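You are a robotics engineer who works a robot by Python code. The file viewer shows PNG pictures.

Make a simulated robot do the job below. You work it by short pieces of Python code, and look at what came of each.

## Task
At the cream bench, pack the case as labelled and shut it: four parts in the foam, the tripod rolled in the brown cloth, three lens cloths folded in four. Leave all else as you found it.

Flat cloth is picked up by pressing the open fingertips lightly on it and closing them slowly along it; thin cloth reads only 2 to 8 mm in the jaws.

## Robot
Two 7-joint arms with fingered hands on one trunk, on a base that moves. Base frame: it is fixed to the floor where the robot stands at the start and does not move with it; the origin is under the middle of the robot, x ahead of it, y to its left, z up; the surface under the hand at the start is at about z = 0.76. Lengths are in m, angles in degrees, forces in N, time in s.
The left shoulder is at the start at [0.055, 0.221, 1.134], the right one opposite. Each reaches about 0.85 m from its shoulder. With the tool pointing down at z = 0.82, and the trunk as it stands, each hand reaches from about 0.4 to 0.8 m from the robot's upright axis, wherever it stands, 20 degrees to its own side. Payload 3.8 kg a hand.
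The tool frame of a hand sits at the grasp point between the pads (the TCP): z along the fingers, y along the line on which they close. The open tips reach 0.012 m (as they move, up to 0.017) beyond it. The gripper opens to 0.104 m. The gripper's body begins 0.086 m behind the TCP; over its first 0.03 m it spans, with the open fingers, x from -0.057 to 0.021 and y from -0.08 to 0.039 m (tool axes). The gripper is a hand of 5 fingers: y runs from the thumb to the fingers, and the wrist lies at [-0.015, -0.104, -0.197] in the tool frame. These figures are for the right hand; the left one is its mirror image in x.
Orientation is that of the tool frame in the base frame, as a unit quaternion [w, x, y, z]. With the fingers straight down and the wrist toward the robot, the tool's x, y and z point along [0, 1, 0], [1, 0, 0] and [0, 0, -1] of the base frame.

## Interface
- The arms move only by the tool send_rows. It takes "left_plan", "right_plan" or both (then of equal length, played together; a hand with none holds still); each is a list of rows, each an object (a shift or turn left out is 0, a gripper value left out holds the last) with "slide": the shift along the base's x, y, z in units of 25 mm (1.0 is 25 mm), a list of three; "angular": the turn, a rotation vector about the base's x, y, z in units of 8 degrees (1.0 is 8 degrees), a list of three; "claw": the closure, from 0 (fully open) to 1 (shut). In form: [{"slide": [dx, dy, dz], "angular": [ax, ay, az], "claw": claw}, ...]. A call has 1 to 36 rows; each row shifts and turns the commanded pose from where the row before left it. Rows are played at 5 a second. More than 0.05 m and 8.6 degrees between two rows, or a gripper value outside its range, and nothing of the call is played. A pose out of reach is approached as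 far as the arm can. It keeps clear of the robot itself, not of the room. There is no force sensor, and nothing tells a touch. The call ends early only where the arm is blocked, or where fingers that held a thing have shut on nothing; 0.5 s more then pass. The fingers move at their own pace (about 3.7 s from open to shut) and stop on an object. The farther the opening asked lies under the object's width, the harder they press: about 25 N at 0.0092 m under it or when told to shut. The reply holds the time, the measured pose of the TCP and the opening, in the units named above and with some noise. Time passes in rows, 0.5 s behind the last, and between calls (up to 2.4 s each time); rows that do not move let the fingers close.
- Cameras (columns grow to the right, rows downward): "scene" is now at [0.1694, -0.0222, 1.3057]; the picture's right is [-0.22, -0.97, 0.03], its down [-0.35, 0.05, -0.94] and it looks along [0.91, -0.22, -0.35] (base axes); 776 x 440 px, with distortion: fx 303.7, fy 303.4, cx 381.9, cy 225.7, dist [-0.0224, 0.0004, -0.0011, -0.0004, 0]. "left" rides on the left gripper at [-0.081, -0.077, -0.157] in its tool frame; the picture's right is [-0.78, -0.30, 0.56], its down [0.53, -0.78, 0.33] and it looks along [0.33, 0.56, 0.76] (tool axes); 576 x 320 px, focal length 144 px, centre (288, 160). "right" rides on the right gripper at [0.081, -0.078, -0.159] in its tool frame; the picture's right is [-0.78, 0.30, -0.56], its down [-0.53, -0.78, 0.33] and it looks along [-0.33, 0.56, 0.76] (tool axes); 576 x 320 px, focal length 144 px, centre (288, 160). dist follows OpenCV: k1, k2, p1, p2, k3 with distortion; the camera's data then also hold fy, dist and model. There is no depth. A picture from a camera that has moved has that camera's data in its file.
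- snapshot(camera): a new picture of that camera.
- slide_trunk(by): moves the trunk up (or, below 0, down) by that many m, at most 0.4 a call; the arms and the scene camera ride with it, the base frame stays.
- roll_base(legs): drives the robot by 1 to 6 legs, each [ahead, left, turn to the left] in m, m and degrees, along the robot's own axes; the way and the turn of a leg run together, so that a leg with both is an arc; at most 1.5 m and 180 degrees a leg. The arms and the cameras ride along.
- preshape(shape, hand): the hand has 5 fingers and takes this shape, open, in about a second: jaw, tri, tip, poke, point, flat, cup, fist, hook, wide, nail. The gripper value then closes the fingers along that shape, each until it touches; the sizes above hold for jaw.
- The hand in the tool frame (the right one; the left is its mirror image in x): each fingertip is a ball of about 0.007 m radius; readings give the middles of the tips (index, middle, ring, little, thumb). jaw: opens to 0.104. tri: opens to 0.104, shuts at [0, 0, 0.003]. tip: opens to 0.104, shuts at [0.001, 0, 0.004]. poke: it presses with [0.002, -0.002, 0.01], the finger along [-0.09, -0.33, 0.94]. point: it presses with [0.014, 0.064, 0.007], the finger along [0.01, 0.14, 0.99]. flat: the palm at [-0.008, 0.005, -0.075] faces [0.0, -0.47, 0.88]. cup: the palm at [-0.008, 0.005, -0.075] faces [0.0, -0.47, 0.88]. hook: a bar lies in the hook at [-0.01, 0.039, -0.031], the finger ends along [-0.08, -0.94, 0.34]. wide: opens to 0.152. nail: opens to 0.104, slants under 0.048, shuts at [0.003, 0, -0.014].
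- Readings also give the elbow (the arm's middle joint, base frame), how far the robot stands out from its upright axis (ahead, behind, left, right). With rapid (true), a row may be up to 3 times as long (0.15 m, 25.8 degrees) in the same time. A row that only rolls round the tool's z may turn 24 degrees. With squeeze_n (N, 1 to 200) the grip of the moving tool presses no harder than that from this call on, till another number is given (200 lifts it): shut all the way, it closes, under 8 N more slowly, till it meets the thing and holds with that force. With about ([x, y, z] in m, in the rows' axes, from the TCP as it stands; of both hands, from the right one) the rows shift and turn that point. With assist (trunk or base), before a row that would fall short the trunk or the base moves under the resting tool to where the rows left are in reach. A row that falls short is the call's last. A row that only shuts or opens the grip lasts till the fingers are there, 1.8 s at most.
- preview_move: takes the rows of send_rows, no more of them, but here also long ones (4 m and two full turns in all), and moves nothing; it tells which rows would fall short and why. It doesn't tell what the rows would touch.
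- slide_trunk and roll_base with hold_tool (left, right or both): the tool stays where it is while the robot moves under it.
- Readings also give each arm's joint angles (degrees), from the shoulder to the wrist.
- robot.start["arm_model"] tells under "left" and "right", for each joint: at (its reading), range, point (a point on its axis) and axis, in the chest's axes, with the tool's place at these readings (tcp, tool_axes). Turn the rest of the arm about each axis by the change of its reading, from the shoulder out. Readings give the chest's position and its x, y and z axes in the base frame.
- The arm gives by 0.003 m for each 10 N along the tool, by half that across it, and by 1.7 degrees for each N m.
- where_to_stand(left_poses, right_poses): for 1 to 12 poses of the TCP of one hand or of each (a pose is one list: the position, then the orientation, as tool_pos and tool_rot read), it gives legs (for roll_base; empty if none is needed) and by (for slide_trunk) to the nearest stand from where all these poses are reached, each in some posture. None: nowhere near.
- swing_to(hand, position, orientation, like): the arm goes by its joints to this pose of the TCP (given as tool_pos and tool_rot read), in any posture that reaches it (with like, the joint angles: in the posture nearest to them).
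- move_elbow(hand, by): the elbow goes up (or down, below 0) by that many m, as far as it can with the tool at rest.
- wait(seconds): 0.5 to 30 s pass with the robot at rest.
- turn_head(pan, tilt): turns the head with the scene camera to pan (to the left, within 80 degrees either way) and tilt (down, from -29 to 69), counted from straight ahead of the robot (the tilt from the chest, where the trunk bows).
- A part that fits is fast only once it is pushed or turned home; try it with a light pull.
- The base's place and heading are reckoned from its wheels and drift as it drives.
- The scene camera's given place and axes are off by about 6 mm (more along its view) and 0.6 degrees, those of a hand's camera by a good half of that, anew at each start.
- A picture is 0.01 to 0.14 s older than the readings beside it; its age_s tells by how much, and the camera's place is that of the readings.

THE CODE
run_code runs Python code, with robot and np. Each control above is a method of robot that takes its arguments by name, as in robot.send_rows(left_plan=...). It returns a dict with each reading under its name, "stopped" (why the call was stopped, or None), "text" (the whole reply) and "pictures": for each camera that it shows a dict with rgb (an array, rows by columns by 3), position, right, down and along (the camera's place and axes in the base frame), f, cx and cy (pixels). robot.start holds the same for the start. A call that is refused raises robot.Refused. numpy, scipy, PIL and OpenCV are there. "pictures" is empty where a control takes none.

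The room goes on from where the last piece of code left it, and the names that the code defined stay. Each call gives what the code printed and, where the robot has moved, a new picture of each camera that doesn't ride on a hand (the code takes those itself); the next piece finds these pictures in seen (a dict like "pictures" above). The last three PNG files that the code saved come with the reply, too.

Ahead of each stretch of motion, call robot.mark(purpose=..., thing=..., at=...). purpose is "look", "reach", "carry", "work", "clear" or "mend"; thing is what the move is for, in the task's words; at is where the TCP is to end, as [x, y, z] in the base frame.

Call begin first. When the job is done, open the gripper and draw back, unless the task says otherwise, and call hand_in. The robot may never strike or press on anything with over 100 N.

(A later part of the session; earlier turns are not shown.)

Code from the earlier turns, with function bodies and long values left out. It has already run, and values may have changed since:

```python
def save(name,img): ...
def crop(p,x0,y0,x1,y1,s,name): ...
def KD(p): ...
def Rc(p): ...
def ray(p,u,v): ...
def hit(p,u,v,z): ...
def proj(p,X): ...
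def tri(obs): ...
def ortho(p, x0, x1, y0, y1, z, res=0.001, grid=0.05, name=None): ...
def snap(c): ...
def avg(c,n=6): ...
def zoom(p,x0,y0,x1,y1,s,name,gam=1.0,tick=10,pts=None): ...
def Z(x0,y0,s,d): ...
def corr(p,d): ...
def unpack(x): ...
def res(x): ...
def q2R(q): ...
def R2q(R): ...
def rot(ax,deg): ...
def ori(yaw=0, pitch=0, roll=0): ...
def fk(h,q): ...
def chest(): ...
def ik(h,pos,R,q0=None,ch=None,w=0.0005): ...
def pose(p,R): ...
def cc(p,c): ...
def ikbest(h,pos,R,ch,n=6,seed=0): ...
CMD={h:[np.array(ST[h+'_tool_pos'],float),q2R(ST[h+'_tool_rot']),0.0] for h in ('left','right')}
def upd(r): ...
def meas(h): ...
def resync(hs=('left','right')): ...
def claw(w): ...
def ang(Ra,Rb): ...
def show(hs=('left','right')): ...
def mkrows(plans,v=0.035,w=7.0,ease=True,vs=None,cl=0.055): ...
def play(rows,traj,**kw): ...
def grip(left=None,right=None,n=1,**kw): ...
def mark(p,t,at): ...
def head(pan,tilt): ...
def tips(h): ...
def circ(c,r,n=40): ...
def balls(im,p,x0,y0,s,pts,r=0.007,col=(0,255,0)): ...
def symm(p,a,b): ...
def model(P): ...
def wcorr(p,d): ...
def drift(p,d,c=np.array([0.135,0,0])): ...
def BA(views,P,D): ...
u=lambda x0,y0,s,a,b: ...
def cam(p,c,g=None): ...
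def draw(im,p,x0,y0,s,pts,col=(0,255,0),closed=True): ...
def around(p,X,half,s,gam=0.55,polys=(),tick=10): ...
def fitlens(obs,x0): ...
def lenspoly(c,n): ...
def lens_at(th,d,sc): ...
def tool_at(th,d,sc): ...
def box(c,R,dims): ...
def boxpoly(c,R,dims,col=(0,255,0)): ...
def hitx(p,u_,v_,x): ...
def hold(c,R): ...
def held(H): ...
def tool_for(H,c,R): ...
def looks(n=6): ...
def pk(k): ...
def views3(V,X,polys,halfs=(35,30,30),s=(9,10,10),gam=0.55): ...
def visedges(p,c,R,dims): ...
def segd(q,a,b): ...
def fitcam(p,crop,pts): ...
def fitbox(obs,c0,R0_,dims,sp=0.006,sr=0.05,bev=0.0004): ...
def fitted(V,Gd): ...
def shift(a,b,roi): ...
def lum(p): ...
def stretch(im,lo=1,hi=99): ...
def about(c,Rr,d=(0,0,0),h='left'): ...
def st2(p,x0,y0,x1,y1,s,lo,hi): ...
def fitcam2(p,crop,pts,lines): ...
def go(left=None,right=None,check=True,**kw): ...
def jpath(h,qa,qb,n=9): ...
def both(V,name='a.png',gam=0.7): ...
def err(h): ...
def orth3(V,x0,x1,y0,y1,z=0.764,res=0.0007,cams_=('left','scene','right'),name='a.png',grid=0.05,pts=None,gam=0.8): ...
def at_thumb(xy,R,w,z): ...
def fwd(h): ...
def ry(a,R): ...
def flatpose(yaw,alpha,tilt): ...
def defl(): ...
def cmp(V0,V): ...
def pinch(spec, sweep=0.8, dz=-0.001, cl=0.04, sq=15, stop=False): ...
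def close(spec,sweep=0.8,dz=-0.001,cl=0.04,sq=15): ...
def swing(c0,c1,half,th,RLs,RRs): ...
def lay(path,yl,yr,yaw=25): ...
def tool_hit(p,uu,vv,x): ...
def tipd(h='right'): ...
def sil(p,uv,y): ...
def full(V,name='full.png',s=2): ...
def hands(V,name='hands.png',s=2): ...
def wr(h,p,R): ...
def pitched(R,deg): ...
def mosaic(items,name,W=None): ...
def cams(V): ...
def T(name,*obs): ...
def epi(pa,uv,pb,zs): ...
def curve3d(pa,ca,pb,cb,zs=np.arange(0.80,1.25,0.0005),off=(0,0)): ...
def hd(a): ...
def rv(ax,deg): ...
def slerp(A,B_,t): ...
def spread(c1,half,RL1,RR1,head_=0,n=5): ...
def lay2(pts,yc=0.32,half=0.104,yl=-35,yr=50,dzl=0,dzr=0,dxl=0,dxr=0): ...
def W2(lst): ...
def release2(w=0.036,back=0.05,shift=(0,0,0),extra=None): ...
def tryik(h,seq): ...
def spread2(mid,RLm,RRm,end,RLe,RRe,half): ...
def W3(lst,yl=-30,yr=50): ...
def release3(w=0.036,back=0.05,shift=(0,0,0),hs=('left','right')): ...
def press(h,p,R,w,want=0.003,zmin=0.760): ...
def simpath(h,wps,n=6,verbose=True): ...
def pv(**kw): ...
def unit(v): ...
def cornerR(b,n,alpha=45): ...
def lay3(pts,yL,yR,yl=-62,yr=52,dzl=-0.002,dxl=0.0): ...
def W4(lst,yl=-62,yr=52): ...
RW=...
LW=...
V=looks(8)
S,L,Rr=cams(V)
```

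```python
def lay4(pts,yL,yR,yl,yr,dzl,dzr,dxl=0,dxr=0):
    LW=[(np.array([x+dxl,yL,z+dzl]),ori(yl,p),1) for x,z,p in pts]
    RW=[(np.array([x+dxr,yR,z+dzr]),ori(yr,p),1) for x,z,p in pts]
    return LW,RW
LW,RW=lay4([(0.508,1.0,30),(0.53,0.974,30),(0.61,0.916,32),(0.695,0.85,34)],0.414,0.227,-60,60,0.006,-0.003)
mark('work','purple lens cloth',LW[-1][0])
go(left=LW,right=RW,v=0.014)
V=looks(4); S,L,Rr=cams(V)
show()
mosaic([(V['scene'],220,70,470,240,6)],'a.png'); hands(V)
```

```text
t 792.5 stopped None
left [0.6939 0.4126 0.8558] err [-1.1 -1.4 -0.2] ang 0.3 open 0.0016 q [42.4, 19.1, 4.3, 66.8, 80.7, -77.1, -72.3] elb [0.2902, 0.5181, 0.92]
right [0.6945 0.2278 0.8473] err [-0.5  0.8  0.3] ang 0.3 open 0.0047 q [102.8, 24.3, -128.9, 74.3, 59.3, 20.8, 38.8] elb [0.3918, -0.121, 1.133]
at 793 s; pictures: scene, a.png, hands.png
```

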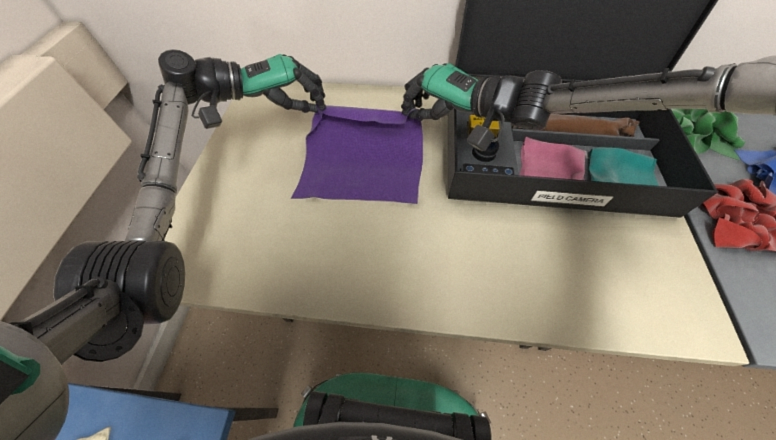

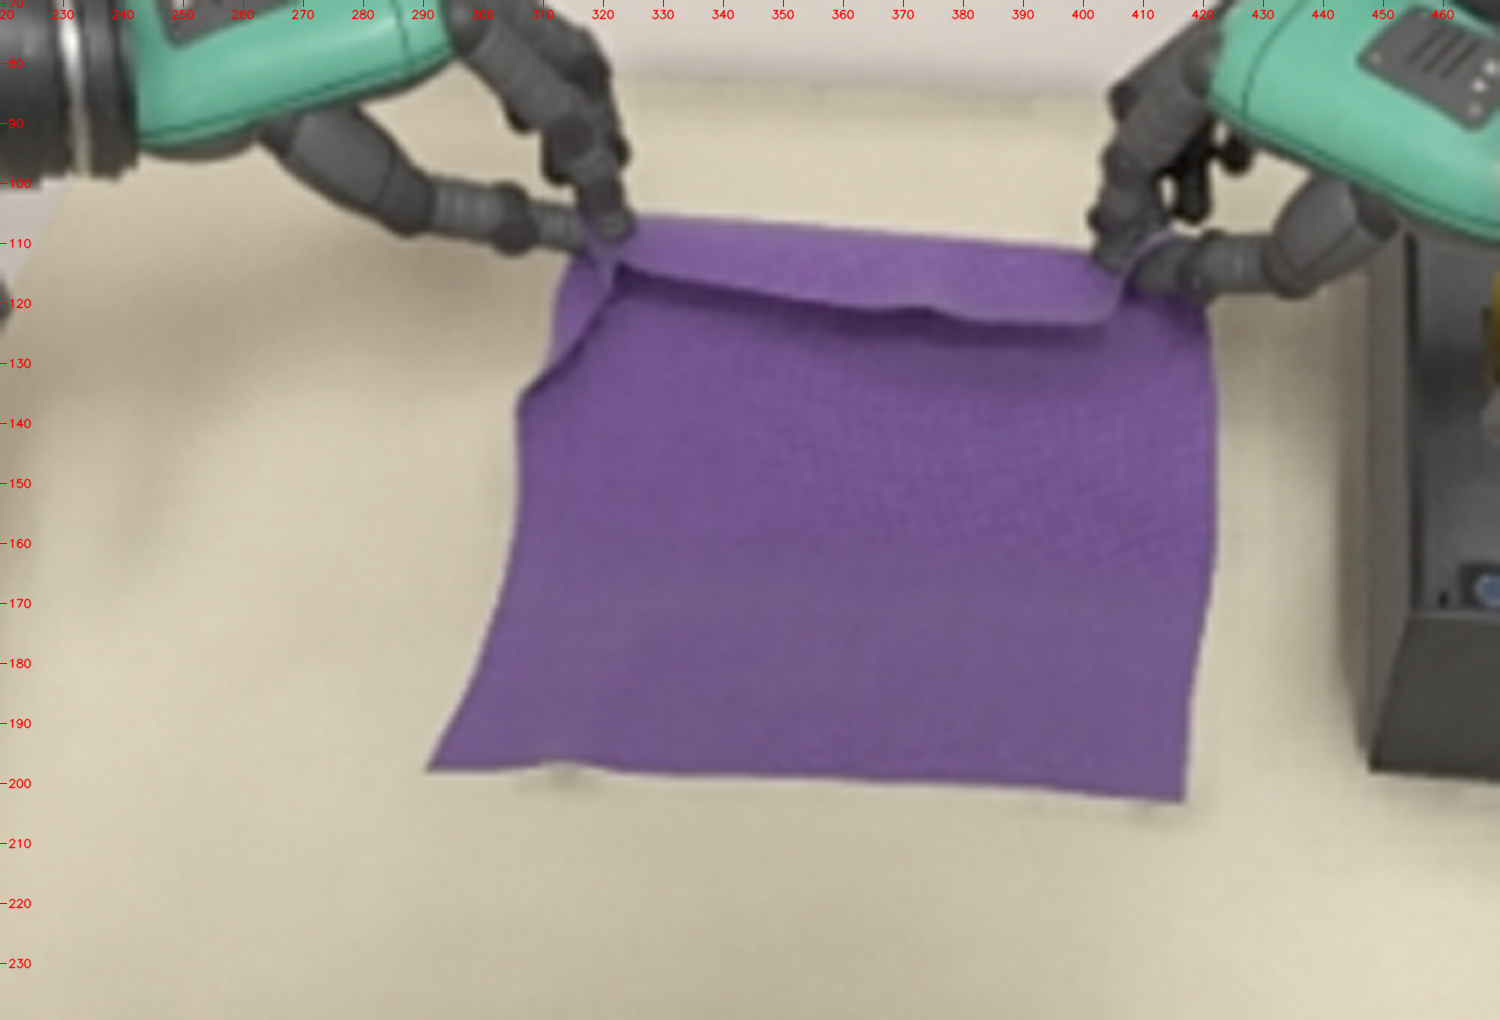

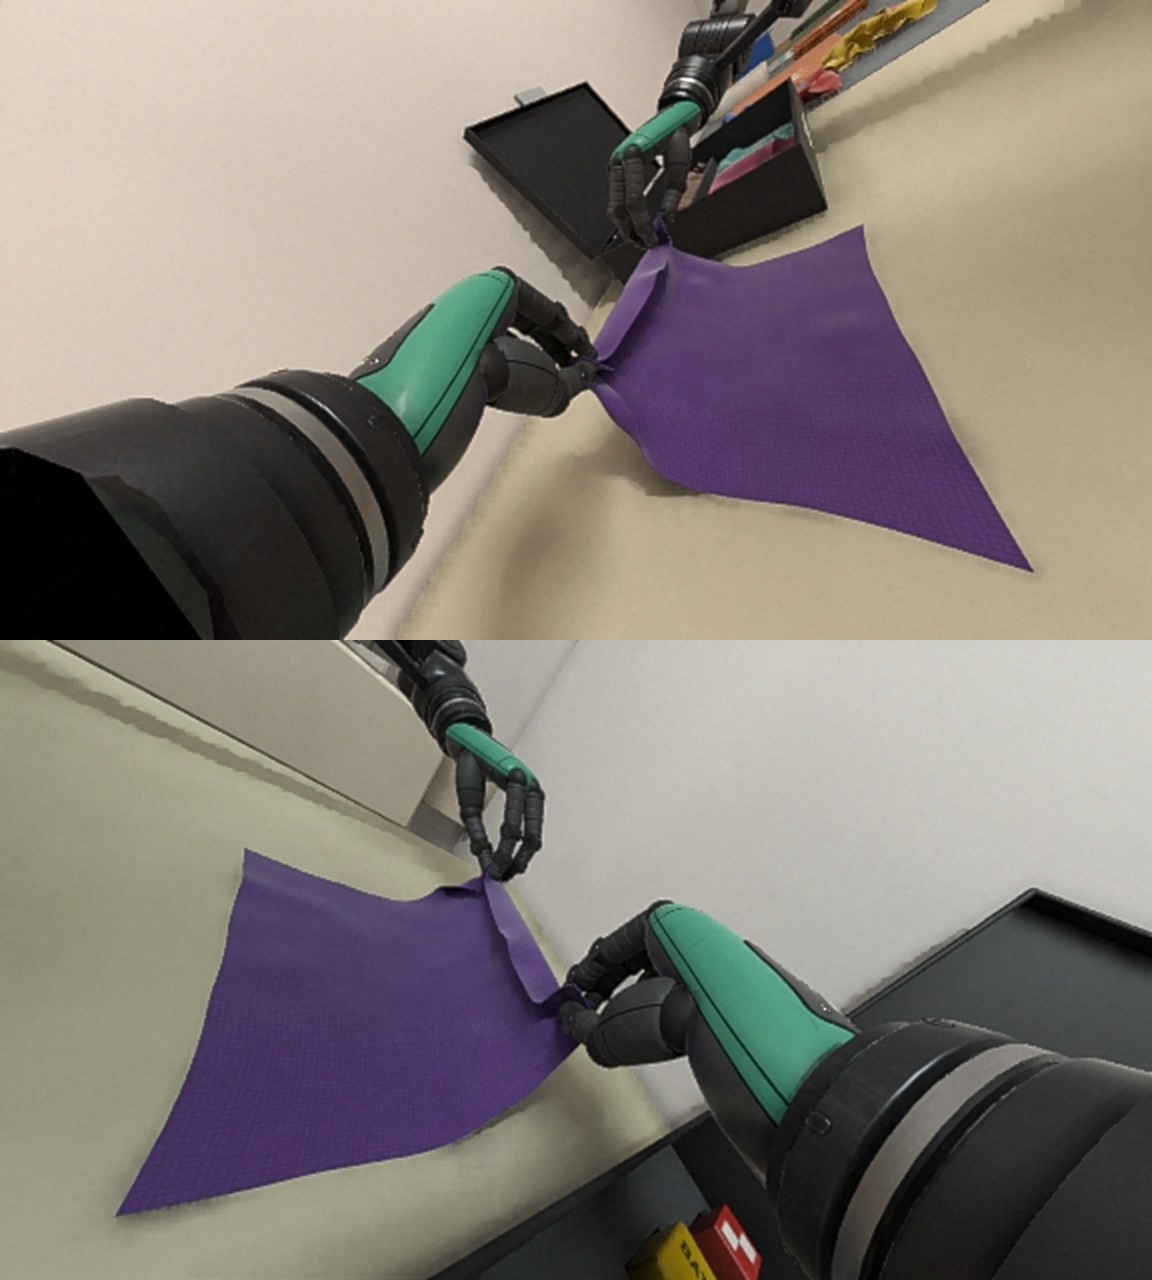

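```python
hl=hit(S,290.5,198,0.764); hr=hit(S,417,203,0.764); print(hl,hr)
fl=np.array([hl[0]+0.021,hl[1]-0.031,0.797]); fr=np.array([hr[0]+0.031,hr[1]+0.025,0.787]); print(fl,fr,np.linalg.norm(fl-fr))
sep=0.187; mid=(fl[1]+fr[1])/2; dx=fr[0]-fl[0]; hy=np.sqrt(sep**2-dx**2-0.01**2)/2
fl[1]=mid+hy; fr[1]=mid-hy; print(fl,fr)
LW,RW=W4([(0.666,0.413,0.845,0.678,0.226,0.838,35),(fl[0]+0.058,fl[1]+0.001,0.823,fr[0]+0.052,fr[1]+0.001,0.814,37),(fl[0]+0.02,fl[1],0.806,fr[0]+0.018,fr[1],0.797,38),(*fl,*fr,38)],yl=-62,yr=60)
mark('work','purple lens cloth',LW[-1][0])
go(left=LW,right=RW,v=0.012)
V=looks(4); S,L,Rr=cams(V)
show()
mosaic([(V['scene'],250,110,470,240,7)],'a.png'); mosaic([(V['left'],250,100,380,240,7),(V['right'],180,80,320,230,6)],'b.png')
```

```text
[0.5329 0.4419 0.764 ] [0.5502 0.1976 0.764 ]
[0.5539 0.4109 0.797 ] [0.5812 0.2226 0.787 ] 0.19049782974779983
[0.5539 0.4091 0.797 ] [0.5812 0.2244 0.787 ]
t 795.8 stopped None
left [0.5531 0.409  0.7975] err [-0.8 -0.1  0.5] ang 0.2 open 0.0016 q [11.3, 17.3, 14.5, 94.0, 88.3, -78.6, -75.8] elb [0.153, 0.514, 0.8581]
right [0.5811 0.2252 0.788 ] err [-0.1  0.8  1. ] ang 0.1 open 0.0047 q [74.9, 42.9, -102.5, 96.2, 70.5, 10.7, -3.0] elb [0.3259, -0.1988, 1.032]
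at 796 s; pictures: scene, a.png, b.png
```

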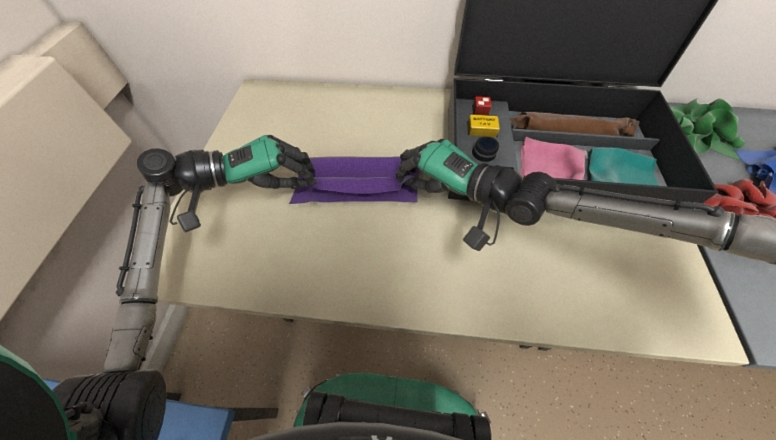

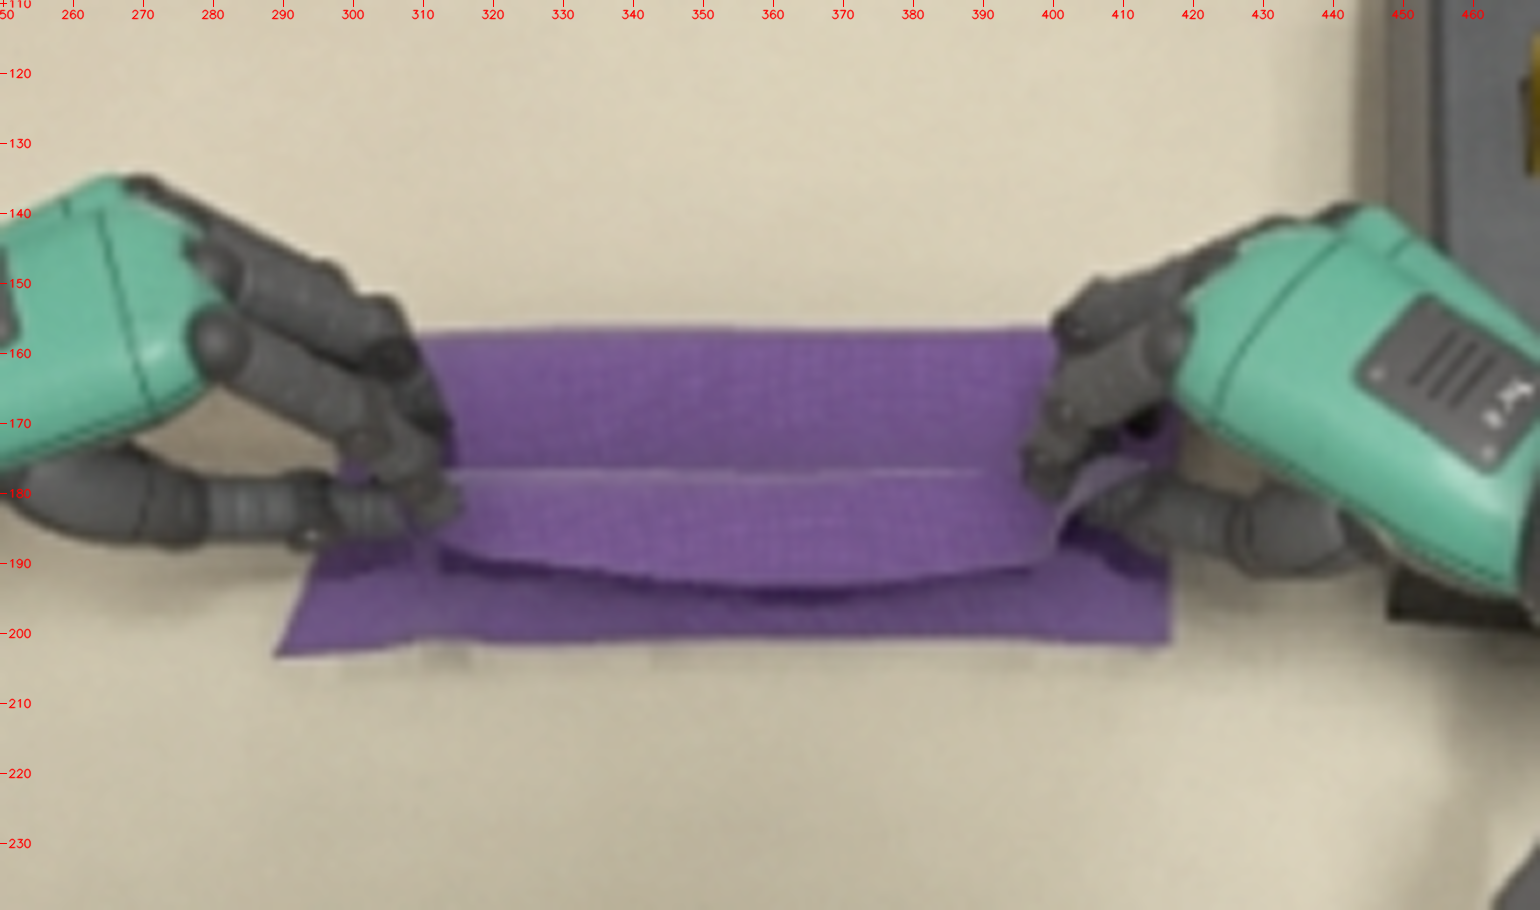

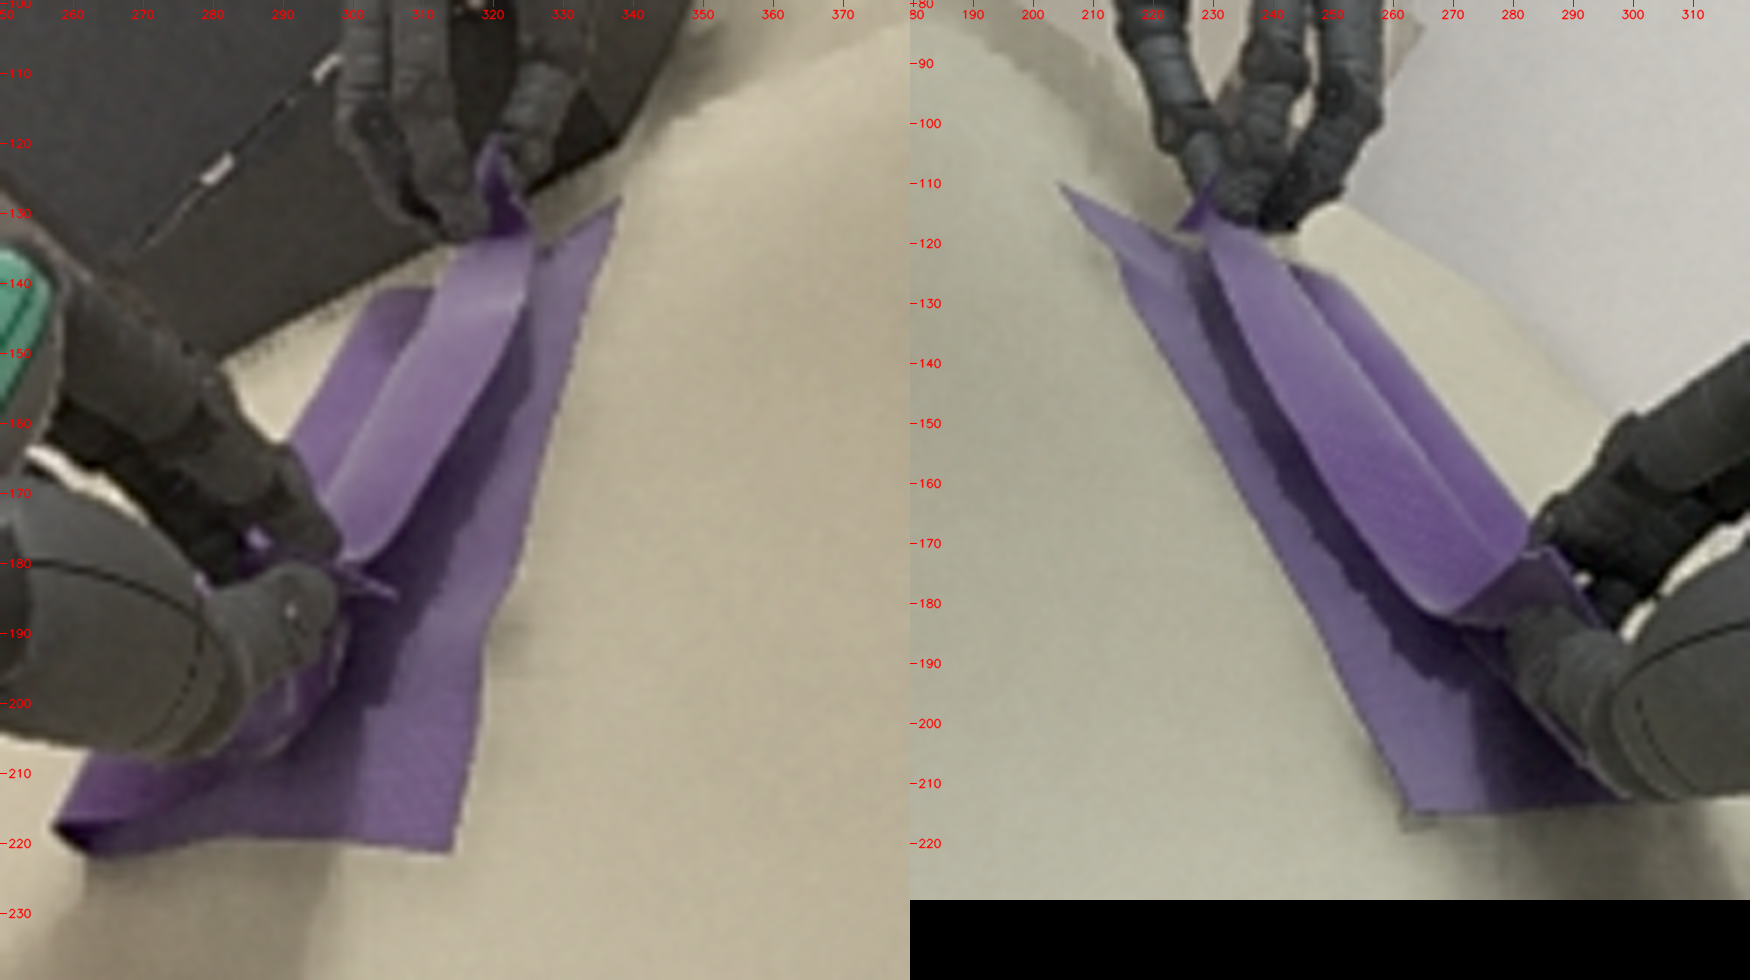

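```python
print('hem',hit(S,289,203.3,0.764),hit(S,355,201.3,0.764),hit(S,417,201.5,0.764))
print('fold',hit(S,311,157.5,0.775),hit(S,355,156,0.775),hit(S,400,156.5,0.775), hit(L,257,217.5,0.77))
o=np.array([-0.5,1.0])
print(curve3d(S,[np.array(p)+o for p in [(315,188.5),(335,191.5),(360,193.5),(385,192),(399,189)]],Rr,[(229,119),(234,132),(243,149),(254,166),(263,178),(269,182)],np.arange(0.76,0.83,0.0005)))
print(curve3d(S,[np.array(p)+o for p in [(315,188.5),(335,191.5),(360,193.5),(385,192),(399,189)]],L,[(300,180),(305,177),(312,164),(320,151),(325,140),(325.5,133)],np.arange(0.76,0.83,0.0005)))
```

```text
hem [0.5203 0.441  0.764 ] [0.54   0.3155 0.764 ] [0.5537 0.1978 0.764 ]
fold [0.6319 0.4241 0.775 ] [0.6463 0.3338 0.775 ] [0.6555 0.2412 0.775 ] [0.6495 0.4442 0.77  ]
[[0.5458 0.3932 0.7815 0.023 ]
 [0.544  0.354  0.7805 0.0104]
 [0.5457 0.3064 0.7795 0.0547]
 [0.5574 0.2606 0.776  0.0582]
 [0.5649 0.2348 0.7795 0.572 ]]
[[0.5347 0.3871 0.7965 0.049 ]
 [0.5311 0.3485 0.798  0.0751]
 [0.535  0.3034 0.794  1.8817]
 [0.5578 0.2607 0.7755 3.6339]
 [0.5747 0.2356 0.767  2.5746]]
at 796 s; pictures: none, as the robot has not moved
```

```python
RL_=ori(-62,38); p0=CMD['left'][0].copy()
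LW=[(p0+[-0.004,0,0.001],RL_,1),(p0+[-0.005,0.002,0.004],RL_,claw(0.028)),(p0+[-0.012,0.03,0.004],RL_,claw(0.034)),(p0+[-0.018,0.06,0.008],RL_,claw(0.036)),(p0+[-0.015,0.07,0.04],ori(-66,32),claw(0.036))]
mark('clear','purple lens cloth',LW[-1][0])
go(left=LW,v=0.008,cl=0.06)
V=looks(4); S,L,Rr=cams(V)
show()
mosaic([(V['scene'],250,110,470,240,7)],'a.png'); mosaic([(V['left'],250,120,380,260,7),(V['right'],180,80,320,230,6)],'b.png')
```

```text
t 800.5 stopped None
left [0.5384 0.479  0.8365] err [-0.5 -0.1 -0.5] ang 0.3 open 0.0359 q [14.4, 27.4, 18.4, 93.1, 92.5, -88.1, -71.9] elb [0.1651, 0.5629, 0.8819]
right [0.5809 0.2249 0.7884] err [-0.3  0.5  1.4] ang 0.1 open 0.0047 q [74.9, 42.9, -102.5, 96.3, 70.5, 10.6, -3.0] elb [0.3259, -0.1988, 1.032]
at 801 s; pictures: scene, a.png, b.png
```

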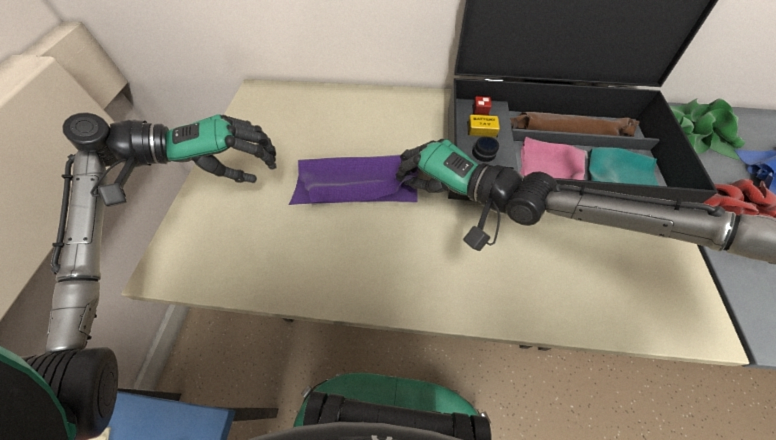

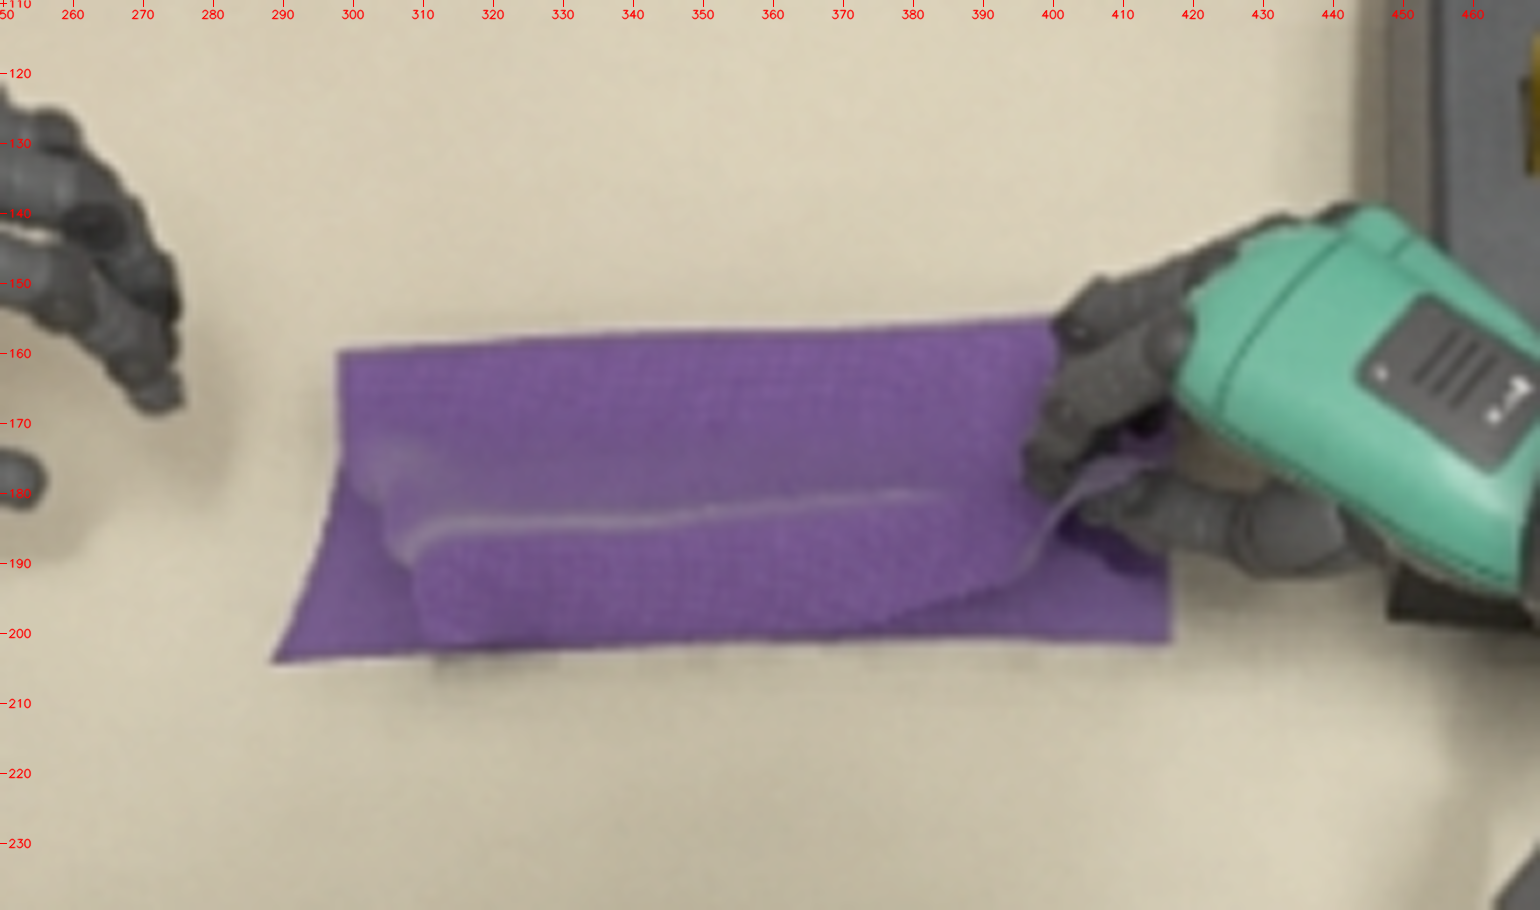

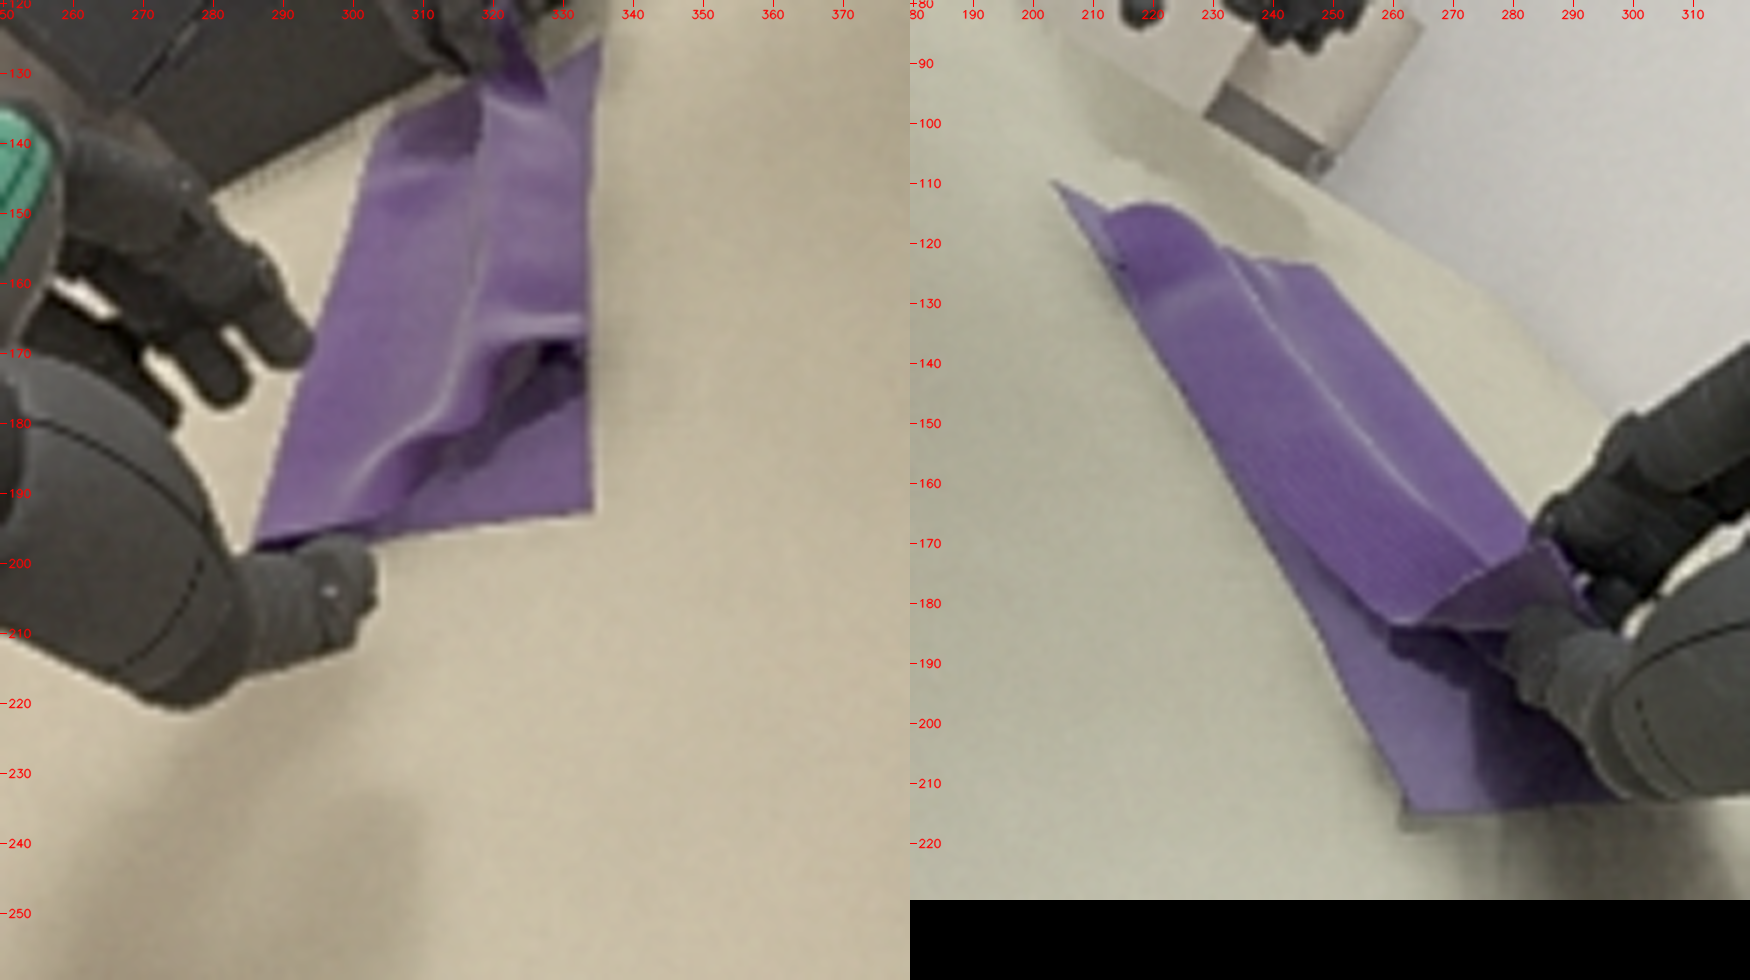

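```python
V=looks(8); S,L,Rr=cams(V)
def enh(p,g=0.6):
    q=dict(p); q['rgb']=(255*(np.asarray(p['rgb']).astype(float)/255)**g).astype(np.uint8); return q
mosaic([(enh(V['scene']),283,165,338,210,16),(enh(V['left']),295,155,345,200,18)],'a.png'); mosaic([(enh(V['right']),198,102,253,140,20)],'b.png')
```

```text
at 801 s; pictures: a.png, b.png
```

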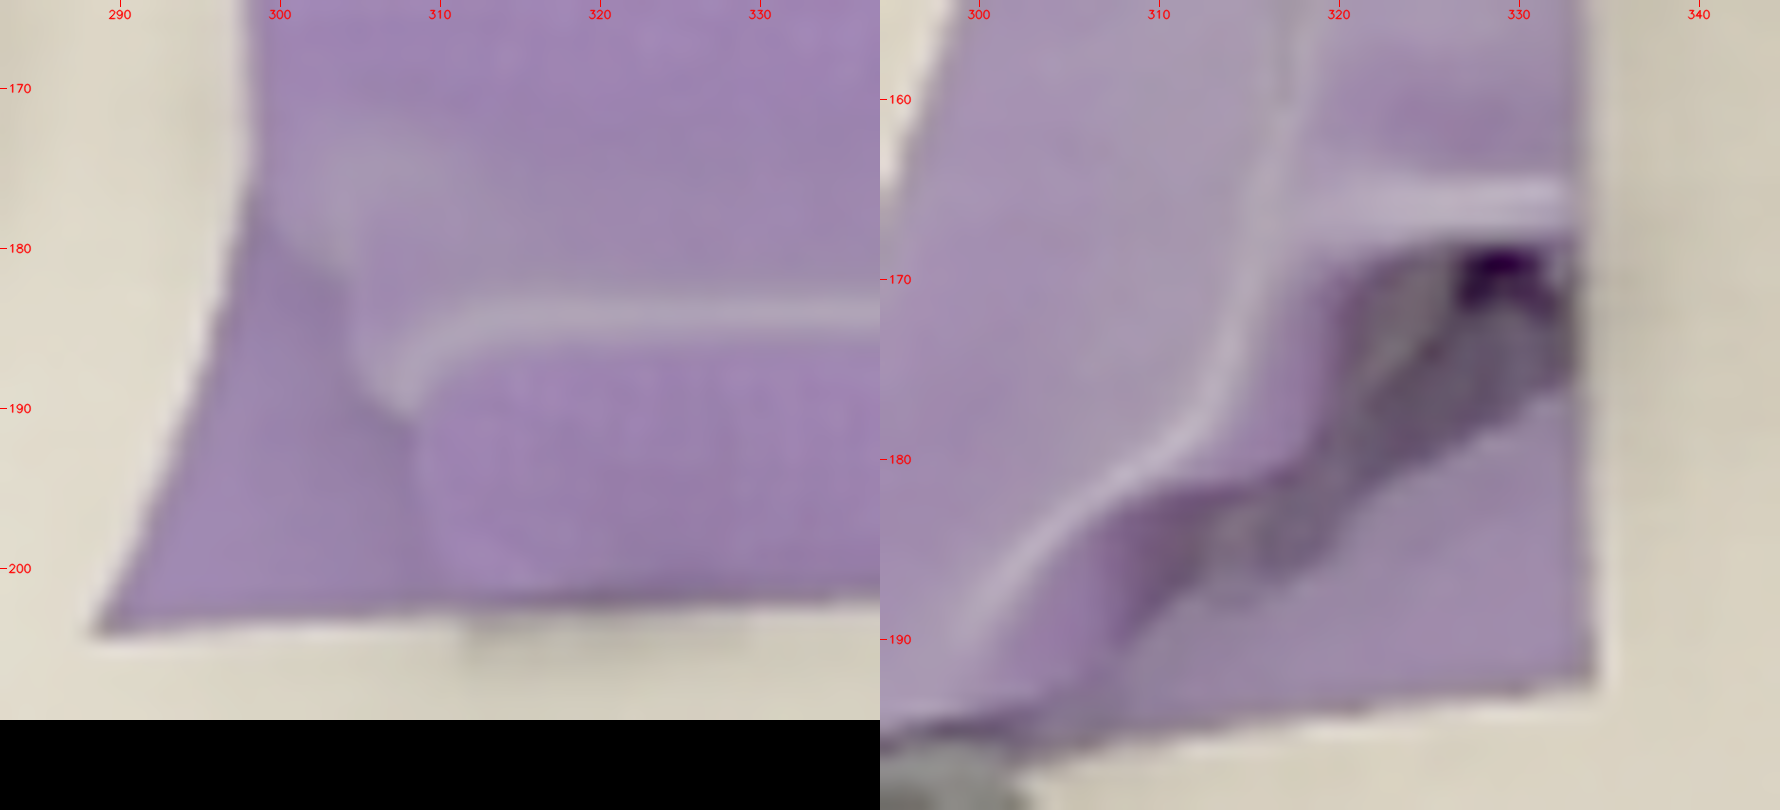

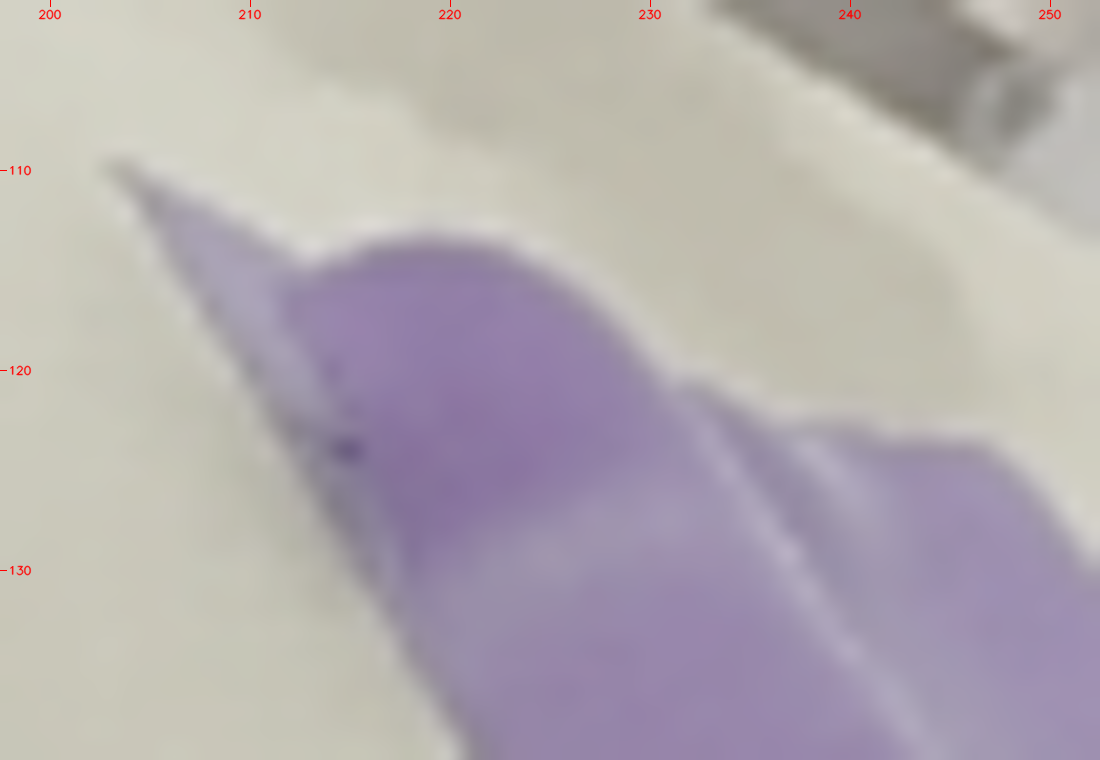

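```python
T('hemcorner',(S,288,204.8),(L,334.3,192.6),(Rr,202.7,109.5))
T('loop near',(S,311,202),(L,333,167),(Rr,212,115.3))
T('loop near2',(S,313,202),(L,332.5,165.5),(Rr,212,115.3))
zz=np.arange(0.76,0.82,0.0005)
polyL=[(333,167.7),(326,167.8),(321,169.5),(319.3,175),(318,180.5),(312,182),(308.5,186),(307.5,190.5),(302,194.5)]
print(curve3d(S,[np.array(p)+o for p in [(310,199),(308.7,194),(308,191),(305,187.5),(304,182),(301,180),(299,177)]],L,polyL,zz))
for uv in [(219,113),(225,115),(230,120)]:
    print(uv,[np.round(hit(Rr,*uv,z),3).tolist() for z in (0.775,0.785,0.795)])
for uv in [(328,169),(328,172),(332,172),(323,173)]:
    print(uv,[np.round(hit(L,*uv,z),3).tolist() for z in (0.766,0.772,0.78)])
```

```text
hemcorner [0.5173 0.4428 0.7627] [[-0.1, 0.0], [2.9, 0.7], [2.6, -0.1]]
loop near [0.5206 0.3947 0.7763] [[-0.0, -0.3], [2.4, 0.6], [2.3, -0.3]]
loop near2 [0.5205 0.3913 0.7773] [[-0.4, -0.4], [2.9, 0.4], [2.9, 0.0]]
[[0.5223 0.3974 0.779  0.5814]
 [0.5291 0.4004 0.785  0.1047]
 [0.534  0.4024 0.7875 0.0479]
 [0.5384 0.4085 0.7915 0.0658]
 [0.5615 0.4201 0.778  0.029 ]
 [0.5633 0.4259 0.781  0.0047]
 [0.5766 0.4358 0.773  0.1059]]
(219, 113) [[0.535, 0.423, 0.775], [0.524, 0.39, 0.785], [0.512, 0.357, 0.795]]
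(225, 115) [[0.549, 0.431, 0.775], [0.536, 0.396, 0.785], [0.523, 0.362, 0.795]]
(230, 120) [[0.557, 0.415, 0.775], [0.543, 0.383, 0.785], [0.529, 0.35, 0.795]]
(328, 169) [[0.545, 0.38, 0.766], [0.54, 0.388, 0.772], [0.533, 0.398, 0.78]]
(328, 172) [[0.544, 0.389, 0.766], [0.538, 0.396, 0.772], [0.531, 0.406, 0.78]]
(332, 172) [[0.534, 0.392, 0.766], [0.529, 0.399, 0.772], [0.523, 0.409, 0.78]]
(323, 173) [[0.555, 0.388, 0.766], [0.55, 0.395, 0.772], [0.542, 0.405, 0.78]]
at 801 s; pictures: none, as the robot has not moved
```

```python
RS=ori(-30,46); wS=0.04
def tcp_for_thumb(q,R,w): return np.array(q)-R@np.array([0,-(w/2+0.0075),0.003])
pre=tcp_for_thumb([0.51,0.30,0.779],RS,wS); print(pre)
pr0=CMD['right'][0].copy(); RRh=CMD['right'][1].copy()
LW=[(np.array([0.51,0.39,0.83]),ori(-45,42),claw(wS)),(pre,RS,claw(wS))]
RW=[(pr0+[0.005,0.002,0.025],RRh,1),(pr0+[0.017,0.006,0.05],RRh,1)]
full_=LW+[(tcp_for_thumb([0.56,0.295,0.778],RS,wS),RS,claw(wS)),(tcp_for_thumb([0.552,0.47,0.78],RS,wS),RS,claw(wS))]
print(pv(left=full_,right=RW+[RW[-1],(pr0,RRh,1)]))
simpath('left',[(np.array(a),b) for a,b,c in full_]); print(wr('left',pre,RS))
```

```text
[0.5247 0.2915 0.8009]
every row is in reach
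left 
[0.51 0.39 0.83] [ -7.   6.  20. 119.  81. -65. -67.] 0.0 elb [0.06 0.46 0.85]
[0.525 0.292 0.801] [-16. -13.   4. 121.  64. -42. -74.] 0.0 elb [0.02 0.36 0.86]
[0.575 0.287 0.8  ] [ -6. -13.   5. 113.  60. -42. -71.] 0.0 elb [0.07 0.36 0.85]
[0.567 0.462 0.802] [ -1.   3.  25. 107.  82. -55. -74.] 0.0 elb [0.09 0.45 0.84]
[0.3469 0.4115 0.8629]
at 801 s; pictures: scene
```

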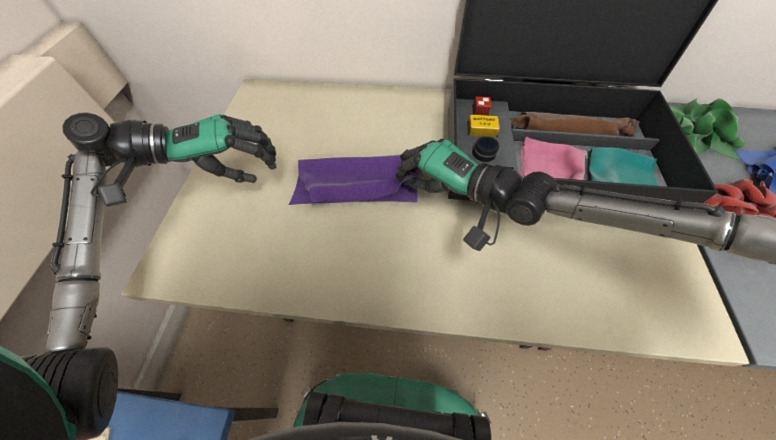

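```python
mark('mend','purple lens cloth',pre)
r=robot.move_elbow(hand='left',by=0.08); upd(r); show(['left'])
go(left=LW,right=RW,v=0.015)
V=looks(5); S,L,Rr=cams(V)
show()
print(tips('left'))
mosaic([(enh(V['scene'],0.75),270,120,440,240,6),(enh(V['left'],0.75),250,120,360,240,8)],'a.png'); mosaic([(enh(V['right'],0.75),170,100,320,240,7)],'b.png')
```

```text
t 801.8 stopped None
left [0.5385 0.4787 0.8374] err [-0.4 -0.4  0.4] ang 0.4 open 0.0359 q [9.6, 54.4, -1.8, 93.2, 120.5, -64.8, -78.8] elb [0.1438, 0.6572, 0.962]
t 805.2 stopped None
left [0.5243 0.2912 0.8012] err [-0.4 -0.3  0.3] ang 0.3 open 0.039 q [-13.6, 20.9, -11.7, 121.6, 53.9, -15.1, -40.1] elb [0.0348, 0.5181, 0.868]
right [0.5978 0.2306 0.8386] err [-0.4  0.2  1.6] ang 0.1 open 0.0047 q [80.5, 43.7, -101.0, 98.9, 71.9, 5.7, 0.2] elb [0.333, -0.2021, 1.055]
[[0.5396 0.2746 0.818 ]
 [0.5488 0.2894 0.8174]
 [0.5559 0.3057 0.8209]
 [0.5556 0.3235 0.83  ]
 [0.5095 0.2999 0.7798]]
at 805 s; pictures: scene, a.png, b.png
```

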